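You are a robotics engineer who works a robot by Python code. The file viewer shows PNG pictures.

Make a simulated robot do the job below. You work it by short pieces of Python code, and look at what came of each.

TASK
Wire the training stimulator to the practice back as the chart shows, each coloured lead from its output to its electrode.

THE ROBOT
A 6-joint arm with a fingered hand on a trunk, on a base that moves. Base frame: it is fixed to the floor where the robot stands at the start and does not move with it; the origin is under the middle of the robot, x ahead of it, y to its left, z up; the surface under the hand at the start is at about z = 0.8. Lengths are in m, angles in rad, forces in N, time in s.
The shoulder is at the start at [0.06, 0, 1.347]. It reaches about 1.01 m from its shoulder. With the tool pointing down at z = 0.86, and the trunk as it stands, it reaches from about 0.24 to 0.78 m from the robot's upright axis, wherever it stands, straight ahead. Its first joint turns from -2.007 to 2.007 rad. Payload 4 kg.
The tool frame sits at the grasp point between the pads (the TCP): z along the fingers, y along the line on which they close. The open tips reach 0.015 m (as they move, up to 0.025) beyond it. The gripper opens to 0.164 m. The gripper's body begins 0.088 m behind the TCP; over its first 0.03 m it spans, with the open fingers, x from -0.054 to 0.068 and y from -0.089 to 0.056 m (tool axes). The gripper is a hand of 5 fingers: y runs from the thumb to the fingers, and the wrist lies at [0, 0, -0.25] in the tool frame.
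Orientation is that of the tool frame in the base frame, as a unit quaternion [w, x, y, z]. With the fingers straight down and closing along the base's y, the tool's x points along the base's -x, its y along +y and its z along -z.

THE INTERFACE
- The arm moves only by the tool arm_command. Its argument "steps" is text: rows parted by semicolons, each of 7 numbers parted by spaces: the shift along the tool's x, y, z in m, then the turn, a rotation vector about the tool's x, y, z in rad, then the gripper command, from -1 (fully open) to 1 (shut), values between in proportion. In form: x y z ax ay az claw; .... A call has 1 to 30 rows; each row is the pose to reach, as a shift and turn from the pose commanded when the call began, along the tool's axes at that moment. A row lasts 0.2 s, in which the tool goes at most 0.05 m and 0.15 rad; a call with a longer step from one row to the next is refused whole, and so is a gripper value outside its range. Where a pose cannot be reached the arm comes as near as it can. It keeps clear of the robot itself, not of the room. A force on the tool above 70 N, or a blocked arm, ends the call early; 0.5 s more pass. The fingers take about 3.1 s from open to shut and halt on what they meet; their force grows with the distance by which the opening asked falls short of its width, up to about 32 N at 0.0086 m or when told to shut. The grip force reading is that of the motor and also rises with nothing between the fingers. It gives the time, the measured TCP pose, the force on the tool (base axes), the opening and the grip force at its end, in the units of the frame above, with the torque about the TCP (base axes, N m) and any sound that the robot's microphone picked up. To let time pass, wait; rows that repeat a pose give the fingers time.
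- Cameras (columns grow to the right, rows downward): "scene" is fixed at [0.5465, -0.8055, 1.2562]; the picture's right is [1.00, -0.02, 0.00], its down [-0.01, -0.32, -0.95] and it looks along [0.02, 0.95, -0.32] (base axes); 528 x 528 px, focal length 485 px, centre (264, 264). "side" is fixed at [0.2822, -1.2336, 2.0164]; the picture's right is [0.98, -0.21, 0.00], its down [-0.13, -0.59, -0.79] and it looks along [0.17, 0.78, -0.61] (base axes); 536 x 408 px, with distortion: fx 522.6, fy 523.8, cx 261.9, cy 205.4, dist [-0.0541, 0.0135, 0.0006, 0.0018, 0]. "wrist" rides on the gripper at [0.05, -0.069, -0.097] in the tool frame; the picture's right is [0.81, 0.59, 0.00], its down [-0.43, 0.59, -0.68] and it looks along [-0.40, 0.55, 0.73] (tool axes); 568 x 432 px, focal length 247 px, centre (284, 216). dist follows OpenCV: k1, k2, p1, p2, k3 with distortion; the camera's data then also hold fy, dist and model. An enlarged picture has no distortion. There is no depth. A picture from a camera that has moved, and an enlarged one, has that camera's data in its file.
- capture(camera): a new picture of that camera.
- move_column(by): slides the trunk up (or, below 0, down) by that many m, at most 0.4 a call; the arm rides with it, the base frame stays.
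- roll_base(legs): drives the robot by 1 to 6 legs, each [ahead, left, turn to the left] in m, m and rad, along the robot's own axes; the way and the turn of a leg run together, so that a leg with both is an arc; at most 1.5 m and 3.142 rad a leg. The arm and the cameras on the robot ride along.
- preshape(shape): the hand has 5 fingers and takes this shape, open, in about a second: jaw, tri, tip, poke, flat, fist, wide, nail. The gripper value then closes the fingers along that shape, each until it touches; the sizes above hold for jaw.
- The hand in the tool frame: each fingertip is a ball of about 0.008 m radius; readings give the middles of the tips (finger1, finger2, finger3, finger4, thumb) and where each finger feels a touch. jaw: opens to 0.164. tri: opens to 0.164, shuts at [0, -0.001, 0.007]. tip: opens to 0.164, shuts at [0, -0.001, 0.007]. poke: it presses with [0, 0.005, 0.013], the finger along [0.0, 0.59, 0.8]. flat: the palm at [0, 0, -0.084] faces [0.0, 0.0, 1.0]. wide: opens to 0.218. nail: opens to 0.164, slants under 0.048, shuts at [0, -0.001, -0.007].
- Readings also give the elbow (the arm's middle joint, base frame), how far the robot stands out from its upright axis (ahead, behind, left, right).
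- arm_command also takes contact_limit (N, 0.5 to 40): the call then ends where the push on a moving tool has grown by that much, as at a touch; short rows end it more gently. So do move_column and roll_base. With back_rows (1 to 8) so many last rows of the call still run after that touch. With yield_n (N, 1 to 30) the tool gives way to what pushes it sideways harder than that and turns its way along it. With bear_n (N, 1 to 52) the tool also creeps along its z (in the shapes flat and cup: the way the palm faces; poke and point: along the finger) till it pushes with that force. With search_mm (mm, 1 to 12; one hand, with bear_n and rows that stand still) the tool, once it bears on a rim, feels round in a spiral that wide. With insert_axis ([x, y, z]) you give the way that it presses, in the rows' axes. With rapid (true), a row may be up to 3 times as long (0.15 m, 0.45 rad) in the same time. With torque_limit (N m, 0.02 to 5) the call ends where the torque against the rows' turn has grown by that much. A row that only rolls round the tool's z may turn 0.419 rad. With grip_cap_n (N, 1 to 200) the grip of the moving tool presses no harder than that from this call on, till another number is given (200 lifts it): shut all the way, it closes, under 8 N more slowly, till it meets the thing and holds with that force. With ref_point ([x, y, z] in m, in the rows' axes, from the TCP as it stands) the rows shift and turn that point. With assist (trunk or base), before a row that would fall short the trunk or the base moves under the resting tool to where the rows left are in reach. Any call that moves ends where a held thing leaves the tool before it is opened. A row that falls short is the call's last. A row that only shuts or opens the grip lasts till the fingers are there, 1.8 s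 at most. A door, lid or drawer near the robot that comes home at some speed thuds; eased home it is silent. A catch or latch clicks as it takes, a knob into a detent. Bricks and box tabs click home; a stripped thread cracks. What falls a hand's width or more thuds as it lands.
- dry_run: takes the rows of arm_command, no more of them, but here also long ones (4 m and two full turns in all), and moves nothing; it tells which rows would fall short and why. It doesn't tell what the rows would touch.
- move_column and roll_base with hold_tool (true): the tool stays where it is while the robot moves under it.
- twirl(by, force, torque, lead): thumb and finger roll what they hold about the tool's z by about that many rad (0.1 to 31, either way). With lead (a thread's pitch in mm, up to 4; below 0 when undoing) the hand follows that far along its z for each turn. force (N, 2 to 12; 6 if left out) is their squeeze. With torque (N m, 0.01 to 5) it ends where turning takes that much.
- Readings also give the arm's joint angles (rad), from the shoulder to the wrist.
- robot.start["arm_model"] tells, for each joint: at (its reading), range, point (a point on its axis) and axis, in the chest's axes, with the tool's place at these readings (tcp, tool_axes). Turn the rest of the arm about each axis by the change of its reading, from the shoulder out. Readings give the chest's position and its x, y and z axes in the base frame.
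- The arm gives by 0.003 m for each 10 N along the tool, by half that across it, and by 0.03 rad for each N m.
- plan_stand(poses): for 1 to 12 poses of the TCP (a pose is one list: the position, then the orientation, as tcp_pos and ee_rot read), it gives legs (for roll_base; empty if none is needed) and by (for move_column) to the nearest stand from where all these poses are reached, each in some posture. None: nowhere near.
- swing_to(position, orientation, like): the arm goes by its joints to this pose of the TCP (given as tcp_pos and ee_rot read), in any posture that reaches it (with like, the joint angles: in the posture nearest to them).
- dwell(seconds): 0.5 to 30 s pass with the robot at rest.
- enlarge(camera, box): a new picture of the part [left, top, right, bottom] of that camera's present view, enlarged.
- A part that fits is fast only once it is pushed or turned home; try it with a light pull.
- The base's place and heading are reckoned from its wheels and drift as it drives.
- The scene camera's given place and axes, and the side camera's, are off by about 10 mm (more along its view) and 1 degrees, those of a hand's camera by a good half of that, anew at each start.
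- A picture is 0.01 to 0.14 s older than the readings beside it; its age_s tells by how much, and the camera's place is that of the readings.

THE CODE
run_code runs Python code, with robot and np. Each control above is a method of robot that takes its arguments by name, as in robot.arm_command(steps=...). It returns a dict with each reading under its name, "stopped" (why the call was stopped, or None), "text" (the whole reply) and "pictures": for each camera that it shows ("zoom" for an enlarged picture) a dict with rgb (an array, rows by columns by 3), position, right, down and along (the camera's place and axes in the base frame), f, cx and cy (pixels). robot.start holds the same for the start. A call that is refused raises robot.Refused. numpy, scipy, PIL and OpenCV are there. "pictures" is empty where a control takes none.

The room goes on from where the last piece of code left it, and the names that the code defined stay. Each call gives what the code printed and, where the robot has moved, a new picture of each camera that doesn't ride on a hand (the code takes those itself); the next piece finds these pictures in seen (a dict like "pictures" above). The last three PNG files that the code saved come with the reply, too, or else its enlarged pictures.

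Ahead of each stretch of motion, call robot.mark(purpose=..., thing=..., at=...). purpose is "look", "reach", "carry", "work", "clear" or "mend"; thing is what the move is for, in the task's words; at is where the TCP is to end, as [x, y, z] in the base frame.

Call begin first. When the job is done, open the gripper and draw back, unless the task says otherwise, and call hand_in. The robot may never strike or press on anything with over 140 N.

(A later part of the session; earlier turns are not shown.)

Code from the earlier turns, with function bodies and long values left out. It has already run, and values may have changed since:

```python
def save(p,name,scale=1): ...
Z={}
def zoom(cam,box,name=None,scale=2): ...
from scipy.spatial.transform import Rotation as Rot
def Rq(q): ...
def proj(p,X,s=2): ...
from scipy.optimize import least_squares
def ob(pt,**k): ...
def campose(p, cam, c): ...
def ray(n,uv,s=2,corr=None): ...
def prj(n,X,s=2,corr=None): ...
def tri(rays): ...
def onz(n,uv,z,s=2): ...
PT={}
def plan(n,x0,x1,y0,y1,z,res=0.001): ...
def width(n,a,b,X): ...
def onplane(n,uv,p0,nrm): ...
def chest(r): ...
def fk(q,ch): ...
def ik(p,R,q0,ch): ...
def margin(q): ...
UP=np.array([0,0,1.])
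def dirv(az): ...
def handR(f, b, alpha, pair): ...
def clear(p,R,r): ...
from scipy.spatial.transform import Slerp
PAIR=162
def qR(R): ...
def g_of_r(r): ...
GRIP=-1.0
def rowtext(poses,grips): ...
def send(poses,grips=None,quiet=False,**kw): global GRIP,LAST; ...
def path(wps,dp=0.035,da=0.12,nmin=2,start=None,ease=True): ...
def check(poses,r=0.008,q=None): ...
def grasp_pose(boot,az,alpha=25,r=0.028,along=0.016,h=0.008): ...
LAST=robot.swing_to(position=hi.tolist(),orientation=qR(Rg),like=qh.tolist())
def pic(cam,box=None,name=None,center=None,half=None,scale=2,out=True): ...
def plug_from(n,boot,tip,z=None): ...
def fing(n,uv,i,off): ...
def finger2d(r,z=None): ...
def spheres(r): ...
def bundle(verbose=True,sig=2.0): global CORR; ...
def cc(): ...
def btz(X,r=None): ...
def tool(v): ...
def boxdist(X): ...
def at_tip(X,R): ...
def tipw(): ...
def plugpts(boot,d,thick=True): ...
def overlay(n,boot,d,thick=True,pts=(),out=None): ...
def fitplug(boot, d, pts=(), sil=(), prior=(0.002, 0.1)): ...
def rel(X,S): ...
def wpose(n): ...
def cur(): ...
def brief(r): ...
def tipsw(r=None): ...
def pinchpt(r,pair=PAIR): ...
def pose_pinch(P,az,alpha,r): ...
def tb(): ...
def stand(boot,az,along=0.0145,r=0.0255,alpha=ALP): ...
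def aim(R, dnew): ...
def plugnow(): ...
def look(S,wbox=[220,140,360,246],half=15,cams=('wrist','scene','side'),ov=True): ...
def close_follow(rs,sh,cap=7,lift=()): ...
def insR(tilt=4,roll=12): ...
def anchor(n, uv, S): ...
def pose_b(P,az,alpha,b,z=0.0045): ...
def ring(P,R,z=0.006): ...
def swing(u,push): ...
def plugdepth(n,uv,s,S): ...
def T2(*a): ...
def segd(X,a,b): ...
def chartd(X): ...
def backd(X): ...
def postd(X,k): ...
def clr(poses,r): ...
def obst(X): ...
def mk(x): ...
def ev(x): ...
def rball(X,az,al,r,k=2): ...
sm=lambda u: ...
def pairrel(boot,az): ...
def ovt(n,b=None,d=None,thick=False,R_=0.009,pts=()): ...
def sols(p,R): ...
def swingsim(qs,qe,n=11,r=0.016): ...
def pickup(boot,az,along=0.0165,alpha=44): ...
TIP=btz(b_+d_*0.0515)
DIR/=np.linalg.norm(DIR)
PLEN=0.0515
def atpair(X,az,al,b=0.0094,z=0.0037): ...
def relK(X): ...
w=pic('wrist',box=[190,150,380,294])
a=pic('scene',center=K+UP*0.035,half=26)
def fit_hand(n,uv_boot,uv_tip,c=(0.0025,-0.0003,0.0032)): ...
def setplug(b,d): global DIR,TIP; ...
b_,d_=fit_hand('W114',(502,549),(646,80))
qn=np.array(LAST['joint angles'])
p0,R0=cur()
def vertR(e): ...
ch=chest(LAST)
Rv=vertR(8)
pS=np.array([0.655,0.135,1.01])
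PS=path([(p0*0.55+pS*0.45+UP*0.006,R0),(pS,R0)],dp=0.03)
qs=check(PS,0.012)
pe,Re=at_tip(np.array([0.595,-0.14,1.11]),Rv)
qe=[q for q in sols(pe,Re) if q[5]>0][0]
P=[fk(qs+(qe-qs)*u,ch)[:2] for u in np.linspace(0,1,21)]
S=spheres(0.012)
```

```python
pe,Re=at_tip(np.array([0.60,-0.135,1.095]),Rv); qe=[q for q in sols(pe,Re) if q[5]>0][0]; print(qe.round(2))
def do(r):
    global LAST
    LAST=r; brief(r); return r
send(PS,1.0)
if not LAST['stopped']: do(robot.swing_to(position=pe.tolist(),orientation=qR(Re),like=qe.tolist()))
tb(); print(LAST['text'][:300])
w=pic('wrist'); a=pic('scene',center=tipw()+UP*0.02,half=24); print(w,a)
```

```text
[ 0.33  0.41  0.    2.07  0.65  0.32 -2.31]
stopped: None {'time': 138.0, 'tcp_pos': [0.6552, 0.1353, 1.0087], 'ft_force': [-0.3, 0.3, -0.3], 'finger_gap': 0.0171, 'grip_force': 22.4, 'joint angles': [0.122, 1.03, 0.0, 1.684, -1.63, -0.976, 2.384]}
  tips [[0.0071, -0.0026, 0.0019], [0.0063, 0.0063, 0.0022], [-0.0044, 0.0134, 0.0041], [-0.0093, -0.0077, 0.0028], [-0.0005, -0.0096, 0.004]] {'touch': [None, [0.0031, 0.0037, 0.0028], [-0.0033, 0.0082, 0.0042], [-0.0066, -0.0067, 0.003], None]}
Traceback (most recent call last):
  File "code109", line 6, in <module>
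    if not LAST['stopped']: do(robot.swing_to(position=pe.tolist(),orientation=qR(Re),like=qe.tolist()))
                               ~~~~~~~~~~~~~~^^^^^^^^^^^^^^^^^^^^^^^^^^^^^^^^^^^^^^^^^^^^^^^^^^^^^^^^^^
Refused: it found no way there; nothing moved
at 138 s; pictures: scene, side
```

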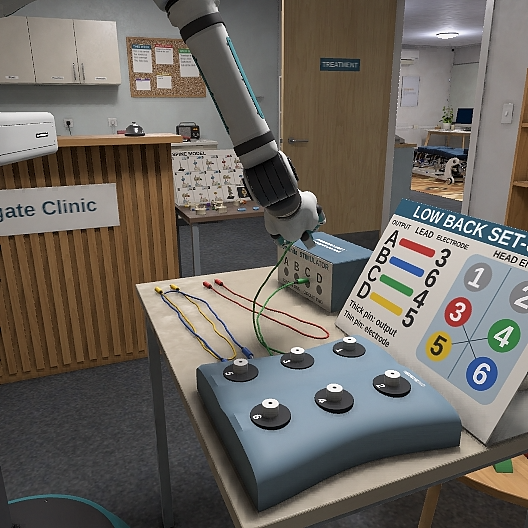

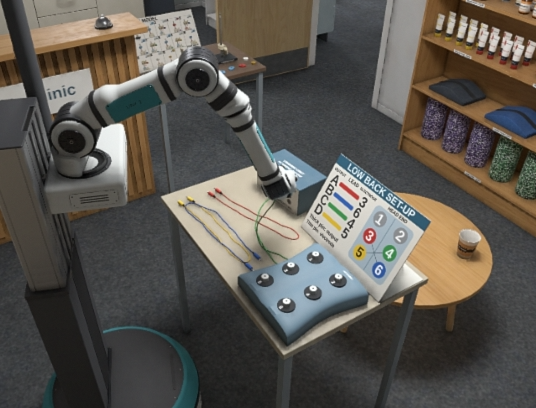

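```python
def dry(poses,g=None):
    r=robot.dry_run(steps=rowtext(poses,[GRIP if g is None else g]*len(poses))); print(r['text'][:900]); return r
dry([(pe,Re)]); print()
dry([at_tip(PT['e4']+UP*0.05,Rv)]); print()
dry([at_tip(PT['e4']+UP*0.05,vertR(-60))]); print()
dry([at_tip(PT['e4']+UP*0.05,vertR(90))])
```

```text
every row is in reach
fingertips at the last pose, as now bent (base frame): [[0.589, -0.137, 1.126], [0.592, -0.127, 1.128], [0.603, -0.123, 1.131], [0.604, -0.145, 1.131], [0.595, -0.145, 1.126]]

every row is in reach
fingertips at the last pose, as now bent (base frame): [[0.651, -0.241, 0.966], [0.653, -0.231, 0.967], [0.665, -0.227, 0.971], [0.666, -0.249, 0.971], [0.657, -0.249, 0.966]]

would fall short: row 1 (row 1: joint 4 at its end (1 is at the shoulder); short by 0.125 m and 0.593 rad; another posture of the arm reaches the last pose; with assist the robot looks for a place from which the rows are in reach)
fingertips at the last pose, as now bent (base frame): [[0.655, -0.231, 0.966], [0.665, -0.229, 0.967], [0.673, -0.239, 0.971], [0.654, -0.248, 0.971], [0.65, -0.239, 0.966]]

would fall short: row 1 (row 1: joint 6 at its end (1 is at the shoulder); short by 0.279 m and 2.129 rad; another posture of the arm reaches the last pose; with assist the robot looks for a place from which the rows are in reach)
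fingertips at the last pose, as now bent (base frame): [[0.661, -0.249, 0.966], [0.651, -0.245, 0.967], [0.649, -0.233, 0.971], [0.671, -0.235, 0.971], [0.669, -0.244, 0.966]]
at 138 s; pictures: scene, side
```

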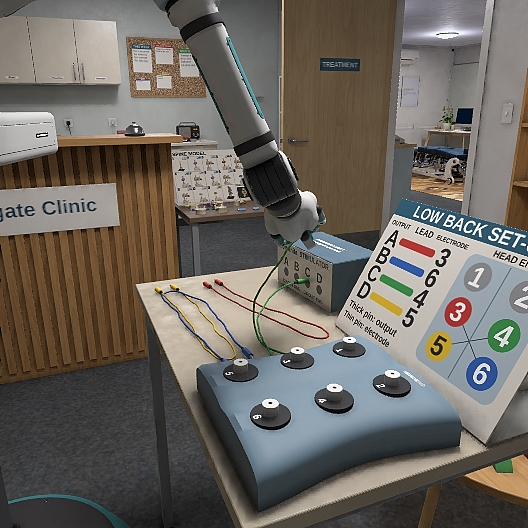

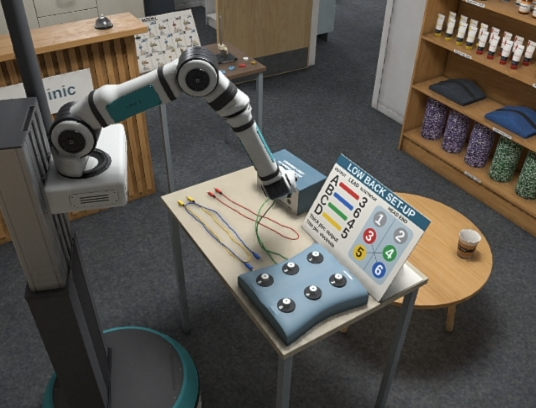

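```python
Rv=vertR(38); hv=at_tip(PT['e4']+UP*0.028,Rv); p0,R0=cur()
sl=Slerp([0,1],Rot.from_matrix([R0,Rv]))
wm=(np.array([0.645,-0.06,1.02]),sl(0.58).as_matrix()); wn=(hv[0]+np.array([-0.003,0.035,0.035]),sl(0.93).as_matrix())
P=path([wm,wn,hv],dp=0.03,da=0.12); 
q=np.array(LAST['joint angles'])
for p,R in P: q,_=ik(p,R,q,ch); print(p.round(3),q.round(2))
check(P,0.012); clr(P,0.012); dry(P)
```

```text
[0.654 0.129 1.01 ] [ 0.13  1.03  0.    1.67 -1.67 -0.98  2.36]
[0.653 0.118 1.012] [ 0.15  1.02  0.    1.65 -1.75 -0.98  2.32]
[0.651 0.104 1.014] [ 0.17  1.02  0.    1.63 -1.83 -0.99  2.25]
[0.65  0.089 1.016] [ 0.19  1.01  0.    1.61 -1.91 -1.    2.19]
[0.648 0.074 1.017] [ 0.2   1.01  0.    1.59 -1.99 -1.    2.12]
[0.647 0.058 1.018] [ 0.22  1.    0.    1.57 -2.06 -1.    2.05]
[0.647 0.043 1.019] [ 0.23  0.99  0.    1.55 -2.13 -1.    1.97]
[0.646 0.026 1.019] [ 0.25  0.99  0.    1.54 -2.19 -1.    1.89]
[0.646 0.01  1.02 ] [ 0.26  0.98  0.    1.53 -2.25 -0.99  1.8 ]
[ 0.645 -0.007  1.02 ] [ 0.28  0.97  0.    1.52 -2.31 -0.98  1.71]
[ 0.645 -0.024  1.02 ] [ 0.29  0.96  0.    1.51 -2.36 -0.96  1.62]
[ 0.645 -0.041  1.02 ] [ 0.3   0.95  0.    1.51 -2.4  -0.94  1.52]
[ 0.645 -0.059  1.02 ] [ 0.32  0.94  0.    1.52 -2.44 -0.92  1.41]
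[ 0.645 -0.077  1.019] [ 0.33  0.93  0.    1.52 -2.47 -0.89  1.3 ]
[ 0.646 -0.095  1.017] [ 0.35  0.93  0.    1.52 -2.5  -0.86  1.18]
[ 0.647 -0.114  1.014] [ 0.37  0.93  0.    1.52 -2.51 -0.82  1.06]
[ 0.649 -0.134  1.009] [ 0.39  0.93  0.    1.52 -2.52 -0.78  0.92]
[ 0.651 -0.154  1.003] [ 0.42  0.94  0.    1.52 -2.52 -0.74  0.77]
[ 0.653 -0.174  0.995] [ 0.44  0.95  0.    1.52 -2.51 -0.7   0.62]
[ 0.655 -0.195  0.987] [ 0.47  0.97  0.    1.51 -2.48 -0.67  0.45]
[ 0.656 -0.216  0.974] [ 0.5   1.01  0.    1.49 -2.44 -0.63  0.26]
[ 0.658 -0.232  0.956] [ 0.52  1.05  0.    1.46 -2.39 -0.61  0.12]
[ 0.659 -0.24   0.947] [ 0.53  1.08  0.    1.44 -2.37 -0.6   0.04]
rows 23 joint margin 0.34 max step 0.19 err 0.0000 box 0.1096 table 0.1294 [ 0.53  1.08  0.    1.44 -2.37 -0.6   0.04]
{}
every row is in reach
fingertips at the last pose, as now bent (base frame): [[0.653, -0.245, 0.944], [0.65, -0.236, 0.945], [0.658, -0.227, 0.949], [0.67, -0.245, 0.949], [0.662, -0.249, 0.944]]
at 138 s; pictures: scene, side
```

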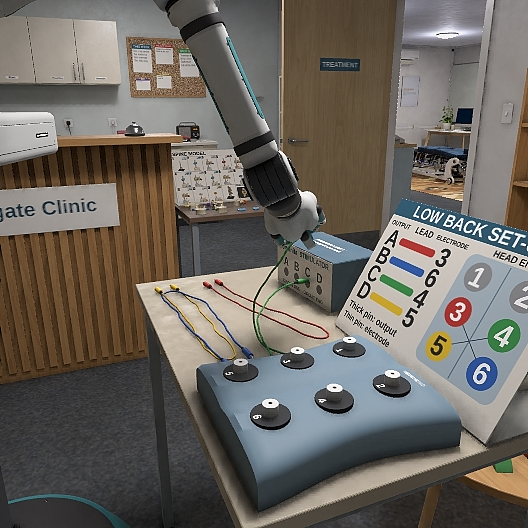

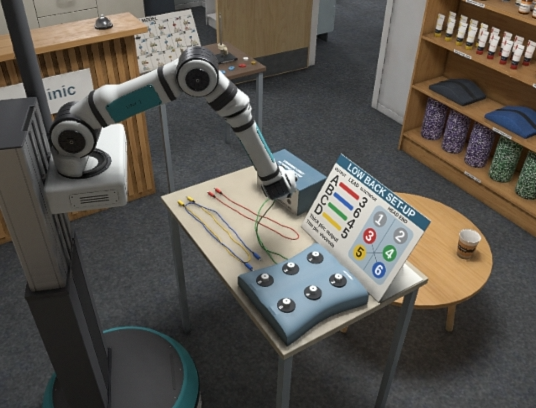

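```python
send(P,1.0); tb()
w=pic('wrist',box=[190,130,380,274]); a=pic('scene',center=PT['e4']+UP*0.025,half=36); s=pic('side',center=PT['e4']+UP*0.025,half=24); print(w,a,s)
for n in (w,a,s): print(n,'tip',prj(n,tipw()).round(0),'e4',prj(n,PT['e4']).round(0))
```

```text
stopped: None {'time': 143.7, 'tcp_pos': [0.6576, -0.2416, 0.9492], 'ft_force': [-0.2, 0.4, -0.3], 'finger_gap': 0.0171, 'grip_force': 22.0, 'joint angles': [0.536, 1.066, 0.0, 1.452, -2.368, -0.588, 0.044]}
  tips [[0.0071, -0.0026, 0.0019], [0.0046, 0.006, 0.002], [-0.0054, 0.0118, 0.0041], [-0.0093, -0.0077, 0.0028], [-0.0007, -0.0105, 0.0046]] {'touch': [None, None, [-0.0042, 0.0075, 0.0038], [-0.007, -0.0072, 0.0029], None]}
tips btz [[-7.6, -0.3, 1.9], [-2.5, 7.1, 2.0], [8.8, 9.6, 4.1], [6.5, -10.2, 2.8], [-2.6, -10.2, 4.6]]
touch btz [None, None, [6.3, 5.8, 3.8], [4.4, -9.0, 2.9], None]
W116 C117 S118
W116 tip [646. 200.] e4 [703.  14.]
C117 tip [525. 508.] e4 [521. 771.]
S118 tip [527. 404.] e4 [515. 545.]
at 144 s; pictures: scene, side, W116.png, C117.png, S118.png
```

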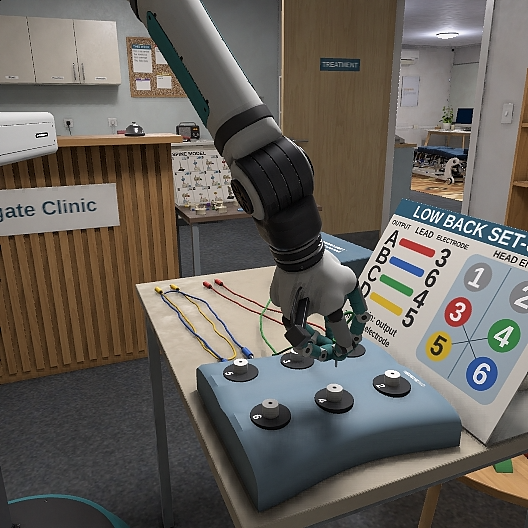

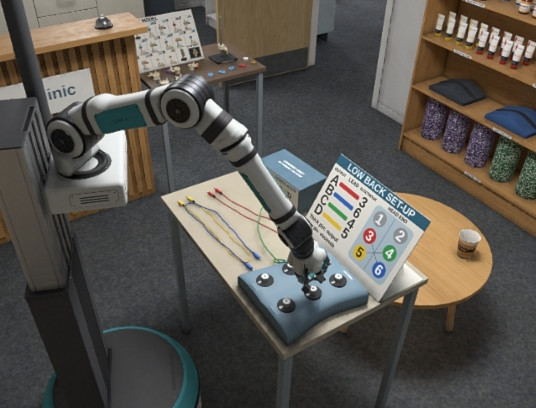

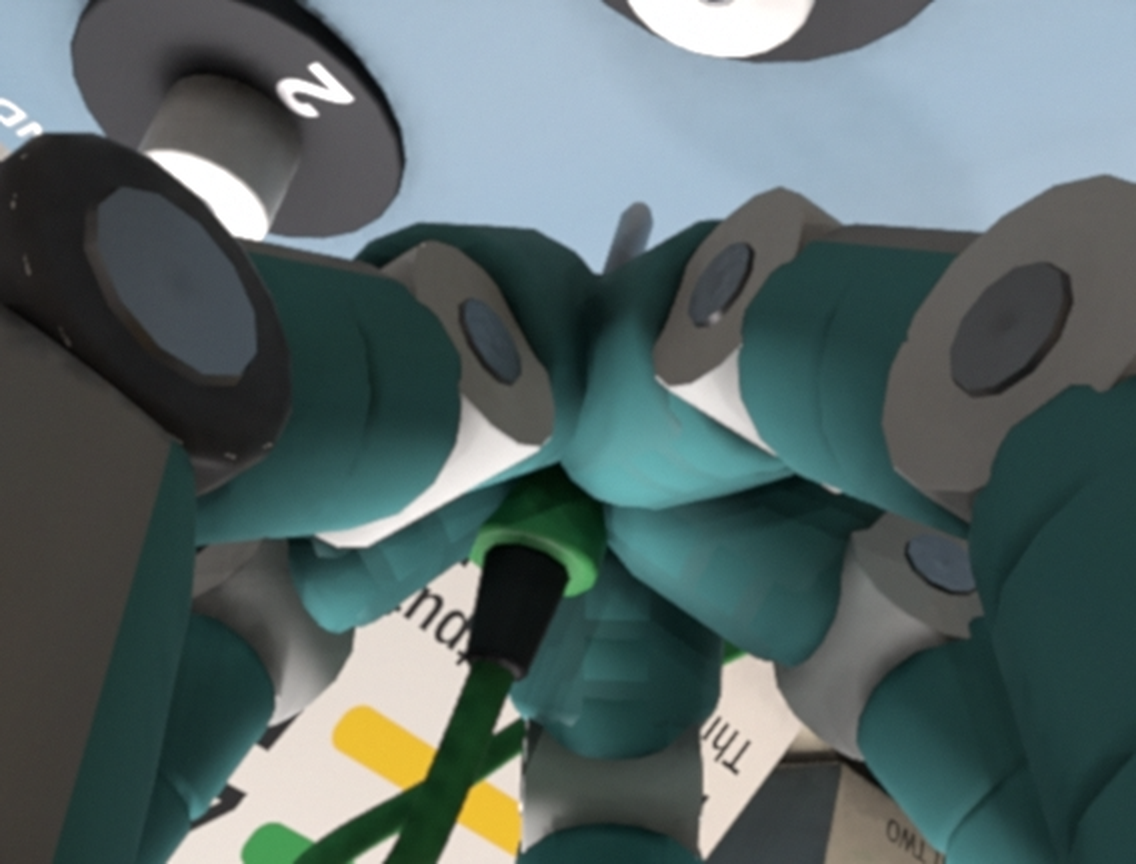

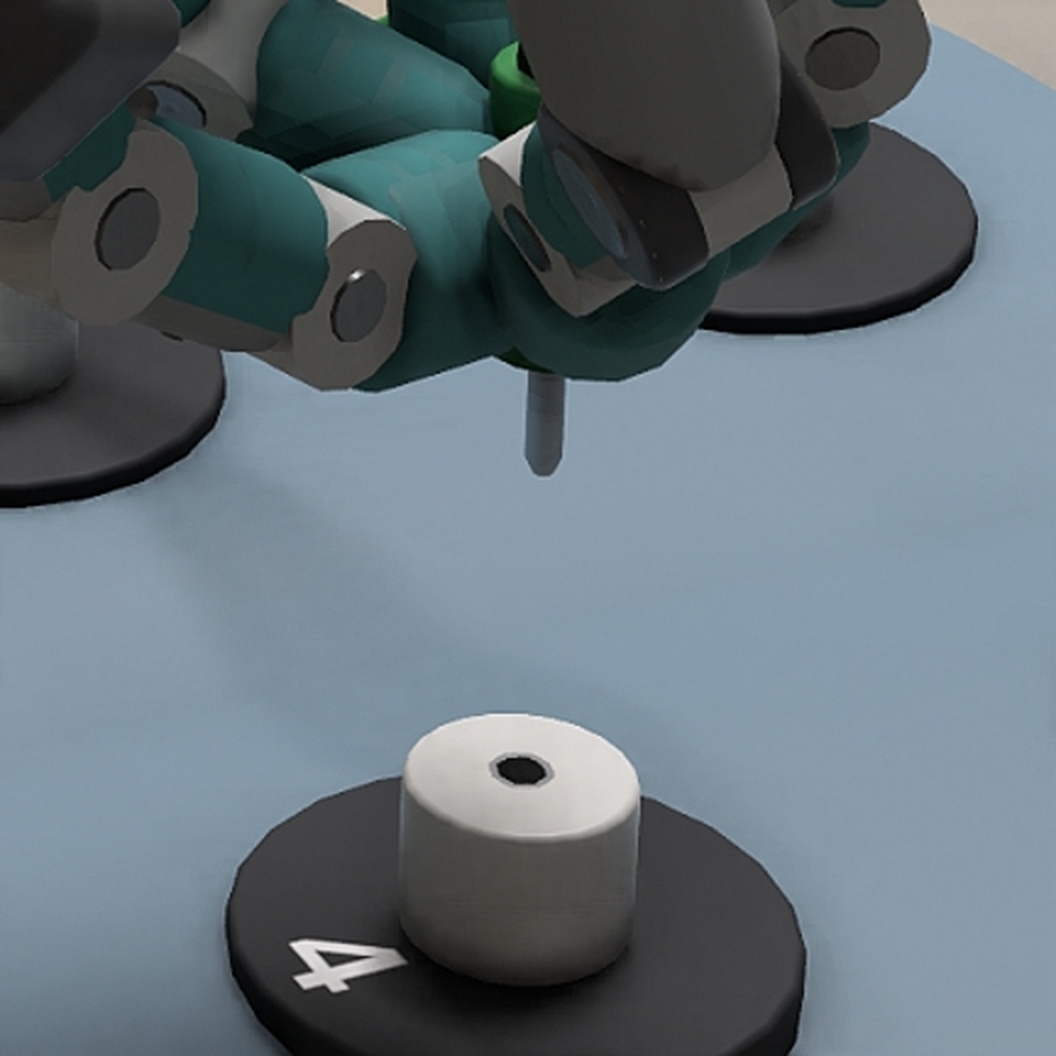

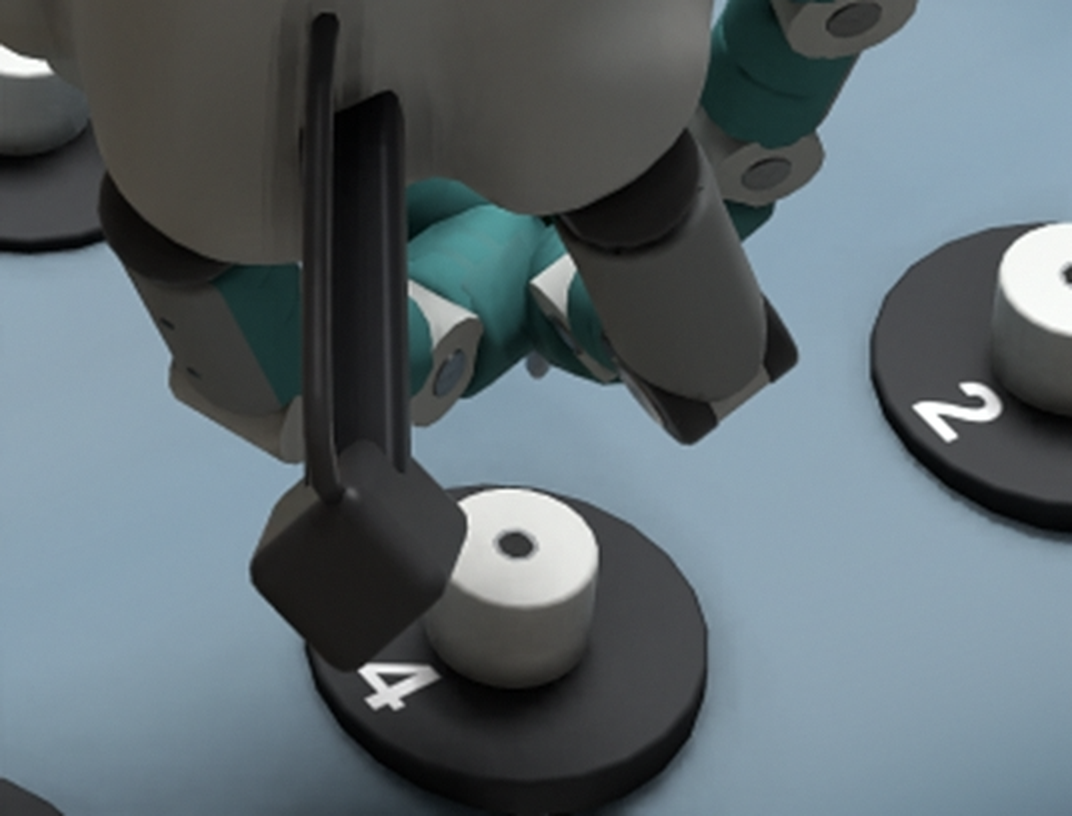

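```python
w=pic('wrist',box=[260,100,380,191]); w2=pic('wrist'); print(w,w2,prj(w,tipw()).round(0),prj(w,PT['e4']).round(0))
```

```text
W119 W120 [360. 599.] [450. 305.]
at 144 s; pictures: W119.png, W120.png
```

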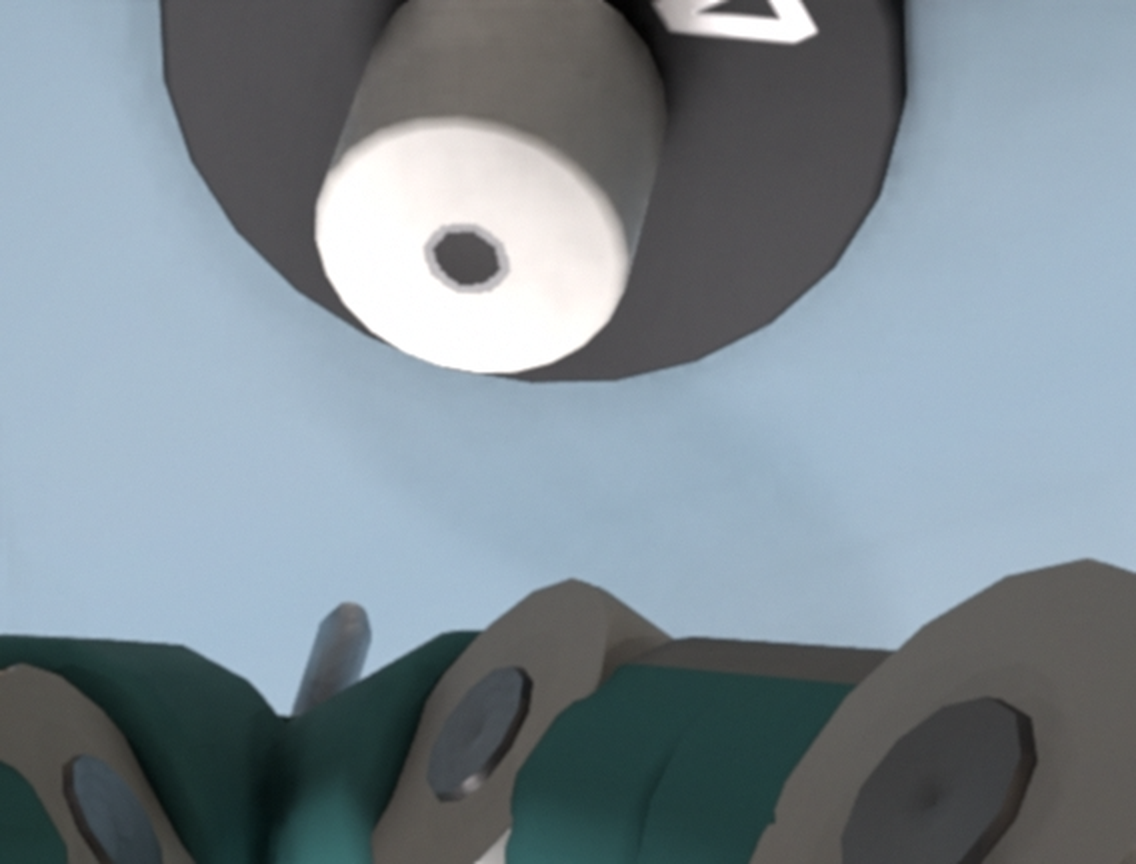

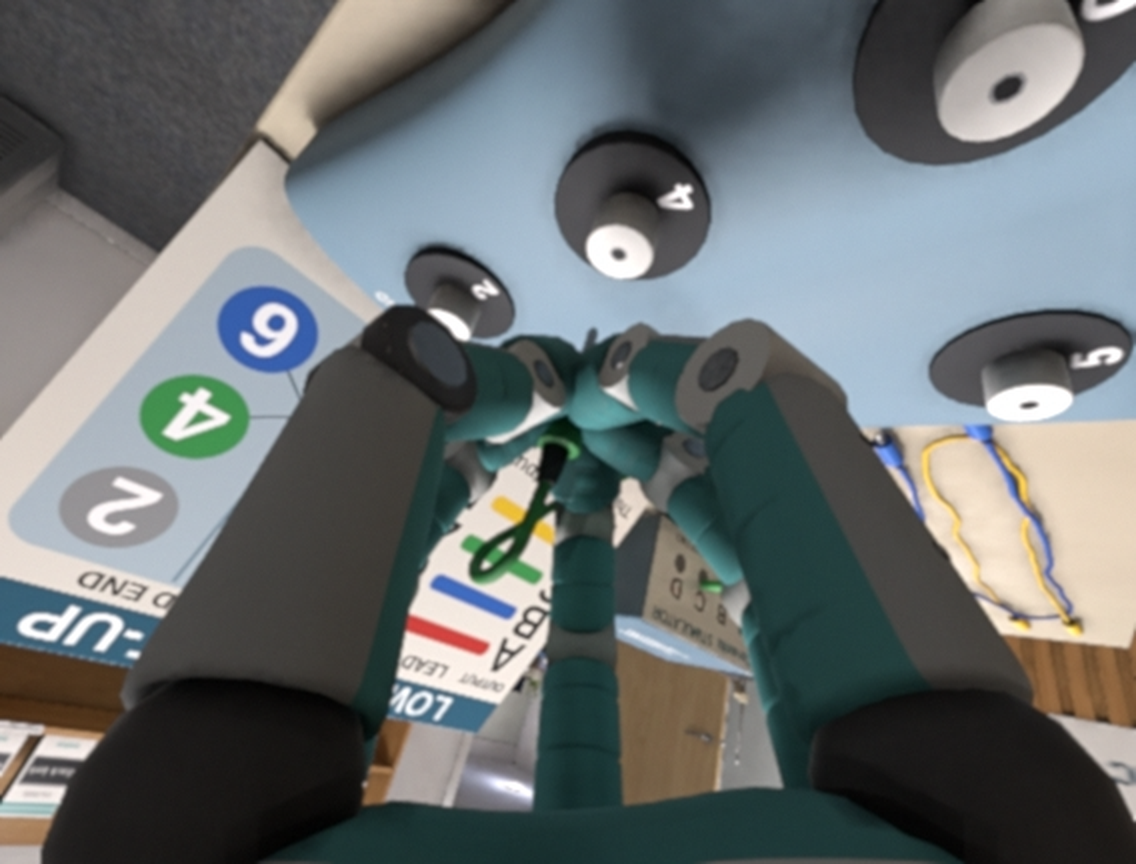

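```python
E=PT['e4']
s_=anchor('W119',(467,258),E); Z['W116']=dict(Z['W116']); Z['W116']['position']=Z['W116']['position']+s_
anchor('C117',(521,770),E); anchor('S118',(515,544),E)
X=T2(('W119',(350,604)),('C117',(543,475)),('S118',(537,378))); print('tip-hole',((X-E)*1e3).round(1),'model',((tipw()-E)*1e3).round(1))
b_,d_=fitplug(X+UP*PLEN,-UP,pts=[('W119',(350,604),PLEN),('C117',(543,475),PLEN),('S118',(537,378),PLEN),('W116',(497,666),0),('W116',(533,556),0.010)],sil=[('C117',(527,385),0.0016),('C117',(565,385),0.0016),('C117',(491,80),0.006)],prior=(0.01,0.3))
print('tip-hole',((b_+d_*PLEN-E)*1e3).round(1),'dir',d_.round(3))
overlay('C117',b_,d_,thick=False)
```

```text
anchor [1.2 2.1 2.2]
anchor [-0.  -0.  -0.1]
anchor [-0.  -0.1 -0.1]
tip-hole [ 0.8  0.4 30.8] model [-1.2 -2.1 28.8]
res [-0.4 -0.3 -0.6 -0.1  0.1  0.2  0.3  0.2  0.3 -0.3 -0.2 -0.9  0.6  0.3
  1.1  0.6  0.5 -0.2 -0.  -0.  -0.  -0.  -0. ]
tip-hole [ 0.8  0.4 30.7] dir [ 0.009  0.01  -1.   ]
at 144 s; pictures: C117_o.png
```

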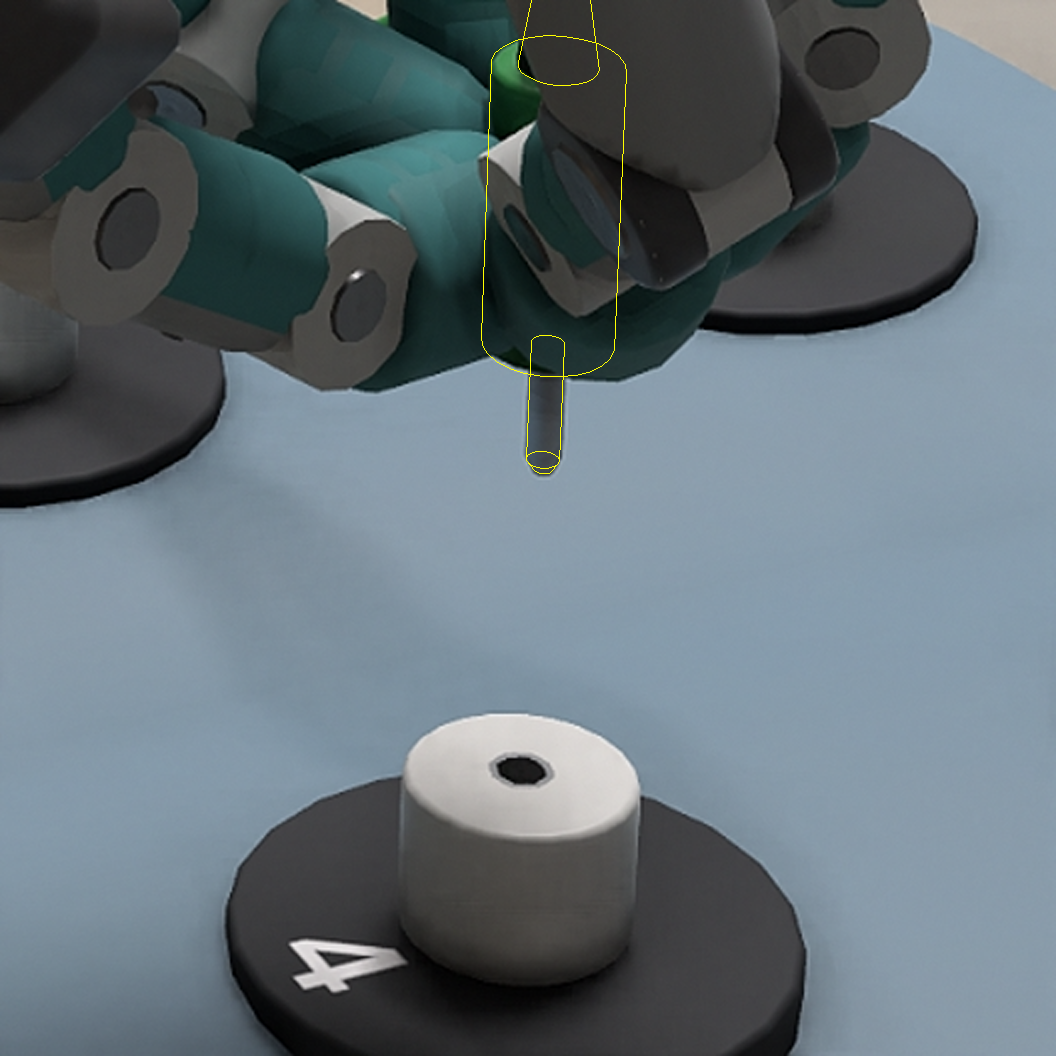

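```python
p,R=cur(); dv=np.array([-0.0008,-0.0004,-0.0277])
send([(p+dv*u,R) for u in (0.25,0.6,0.87,1.0)],1.0)
w=pic('wrist',box=[260,130,350,198]); a=pic('scene',center=E+UP*0.008,half=18); s=pic('side',center=E+UP*0.008,half=12); print(w,a,s)
```

```text
stopped: None {'time': 144.8, 'tcp_pos': [0.6563, -0.2397, 0.9202], 'ft_force': [0.7, -0.6, -0.4], 'finger_gap': 0.0171, 'grip_force': 22.0, 'joint angles': [0.534, 1.131, 0.0, 1.415, -2.34, -0.571, 0.012]}
  tips [[0.0071, -0.0026, 0.0019], [0.0046, 0.006, 0.002], [-0.0054, 0.0118, 0.0041], [-0.0093, -0.0077, 0.0028], [-0.0007, -0.0105, 0.0046]] {'touch': [None, None, [-0.0041, 0.0082, 0.0041], [-0.007, -0.0069, 0.0031], None]}
W121 C122 S123
at 145 s; pictures: scene, side, W121.png, C122.png, S123.png
```

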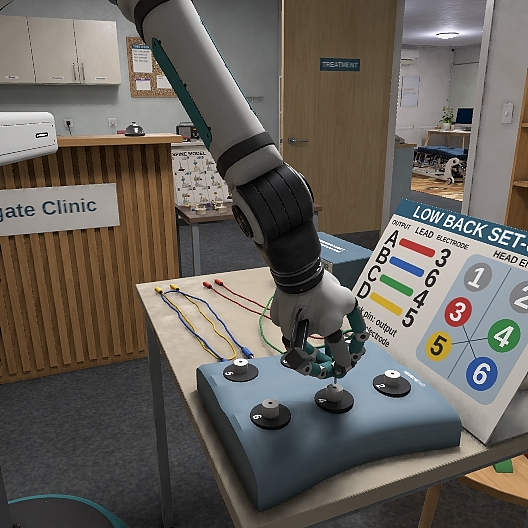

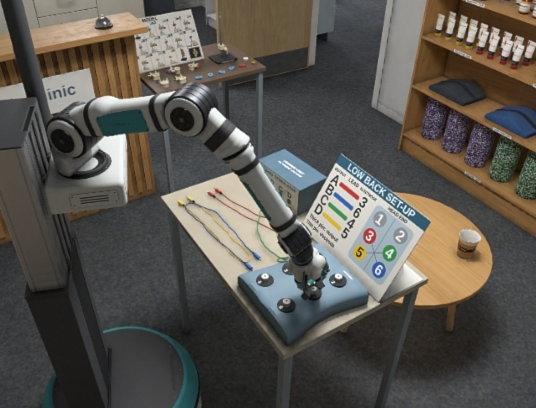

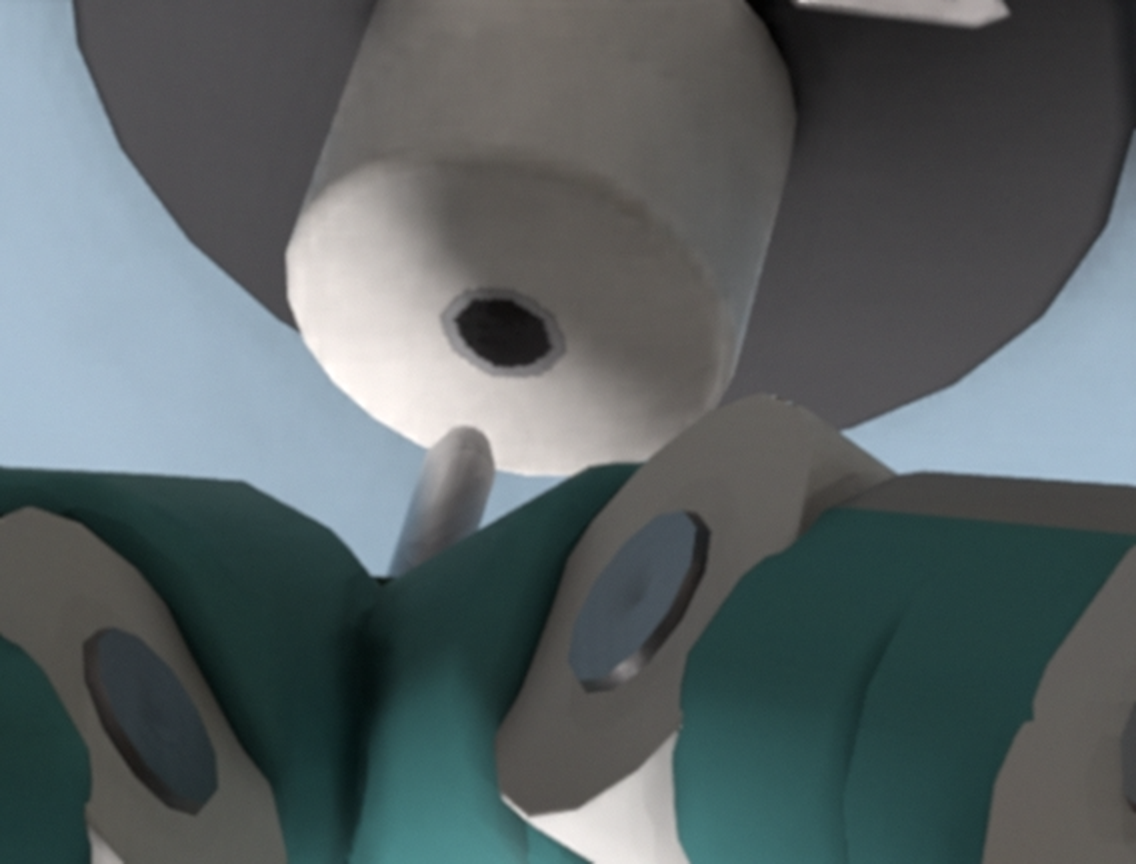

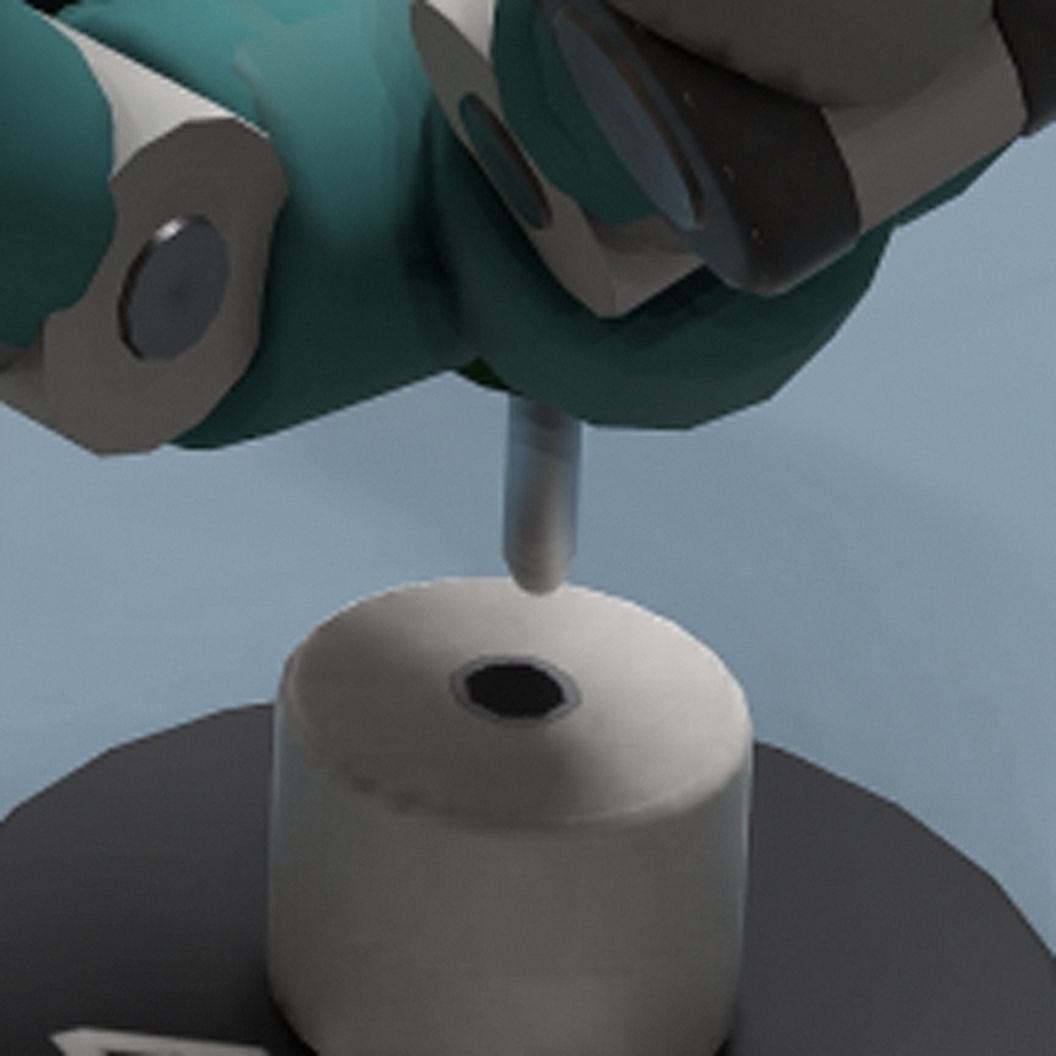

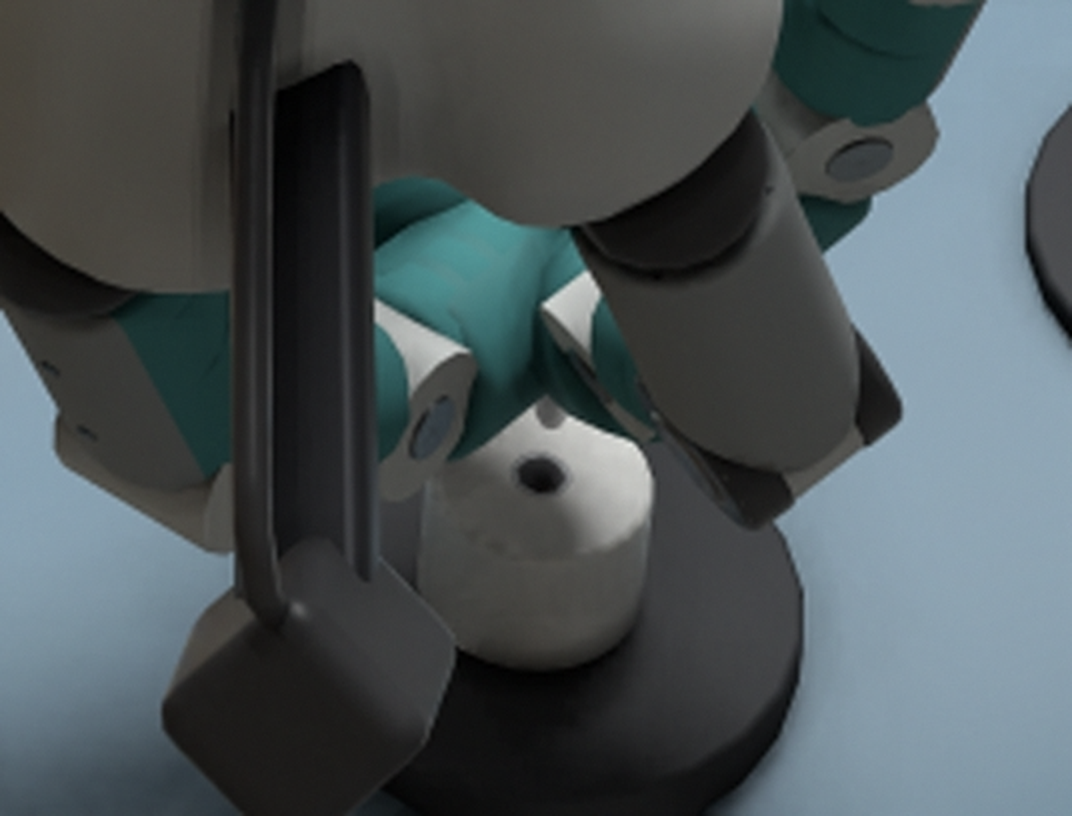

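```python
def tipoff(H,**k):
    # k: picture=(hole uv, tip uv)
    for n,(h,t) in k.items(): anchor(n,h,H)
    X=tri([ray(n,t) for n,(h,t) in k.items()]); print('tip-hole',((X-H)*1e3).round(2),[(n,(prj(n,X)-t).round(0).tolist()) for n,(h,t) in k.items()]); return X-H
off=tipoff(E,W121=((504,332),(469,429)),C122=((515,690),(539,595)),S123=((540,474),(549,426)))
for n in ('W121','C122','S123'): o,e=ray(n,prj(n,E)); print(n,np.degrees(np.arctan2(-e[1],-e[0])).round(0),np.degrees(np.arcsin(-e[2])).round(0))
```

```text
anchor [0.4 3.1 3.4]
anchor [-0.1 -0.  -0. ]
anchor [-0.1 -0.  -0. ]
tip-hole [1.54 2.78 3.39] [('W121', [3.0, -1.0]), ('C122', [1.0, -2.0]), ('S123', [1.0, 1.0])]
W121 -117.0 41.0
C122 -101.0 32.0
S123 -111.0 46.0
at 145 s; pictures: none, as the robot has not moved
```

```python
w=pic('wrist',box=[260,130,350,198]); a=pic('scene',center=E+UP*0.008,half=18); s=pic('side',center=E+UP*0.008,half=12,out=False); print(w,a,s)
for n,m in ((w,'W121'),(a,'C122'),(s,'S123')):
    d=np.abs(Z[n]['rgb'].astype(float)-Z[m]['rgb']).mean(); print(n,d, Z[n]['position'])
print(wpose(w)[0],cur()[0],p+dv)
```

```text
W124 C125 S126
W124 2.1182077030081725 [ 0.6076 -0.3438  0.9786]
C125 0.8002121116467708 [ 0.5465 -0.8055  1.2562]
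S126 0.8038758413813286 [ 0.2822 -1.2336  2.0164]
[ 0.65892747 -0.24134035  0.91912302] [ 0.65892747 -0.24134035  0.91912302] [ 0.65661783 -0.24266524  0.92000002]
at 145 s; pictures: W124.png, C125.png
```

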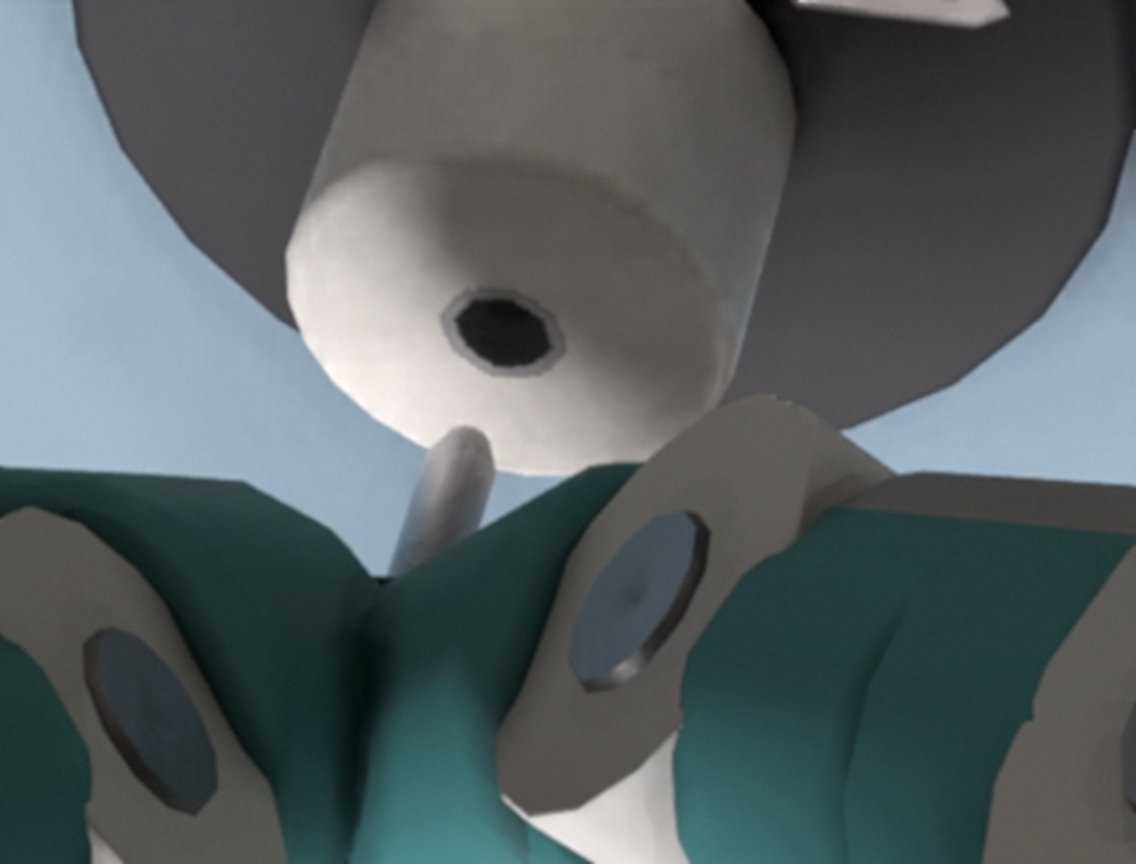

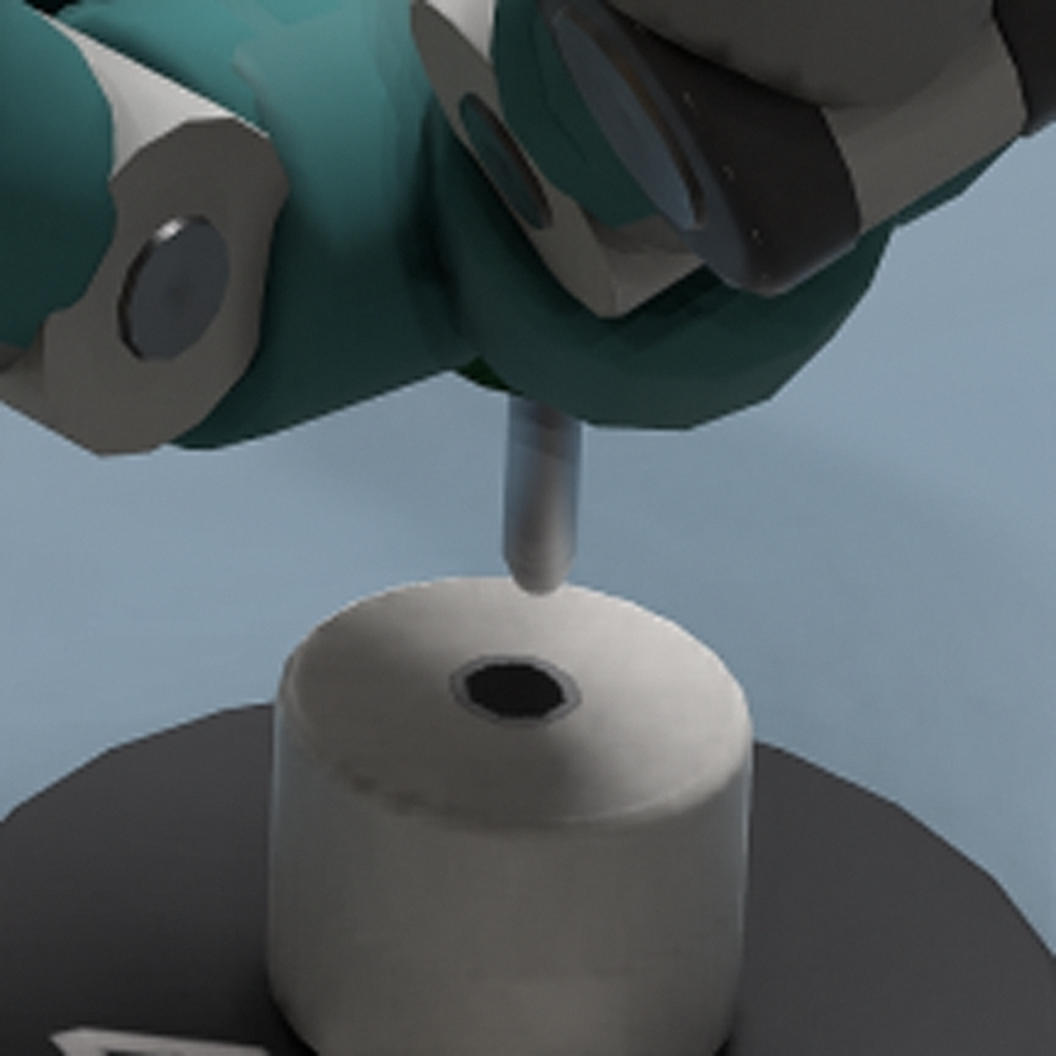

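```python
def mv(dv,us=(0.6,1.0),**kw):
    p,R=cur(); return send([(p+np.array(dv)*u,R) for u in us],GRIP,**kw)
def epics(E): 
    w=pic('wrist',box=[260,130,350,198]); a=pic('scene',center=E+UP*0.008,half=18); s=pic('side',center=E+UP*0.008,half=12); print(w,a,s)
mv([-0.0014,-0.0025,-0.0024]); epics(E)
```

```text
stopped: None {'time': 145.7, 'tcp_pos': [0.6567, -0.243, 0.9178], 'ft_force': [-0.3, 0.0, -0.2], 'finger_gap': 0.0171, 'grip_force': 21.8, 'joint angles': [0.541, 1.138, 0.0, 1.41, -2.34, -0.572, 0.005]}
  tips [[0.0071, -0.0026, 0.0019], [0.0046, 0.006, 0.002], [-0.0054, 0.0118, 0.0041], [-0.0093, -0.0077, 0.0028], [-0.0007, -0.0105, 0.0046]] {'touch': [None, None, [-0.0043, 0.0079, 0.0045], [-0.007, -0.0071, 0.0026], None]}
W127 C128 S129
at 146 s; pictures: scene, side, W127.png, C128.png, S129.png
```

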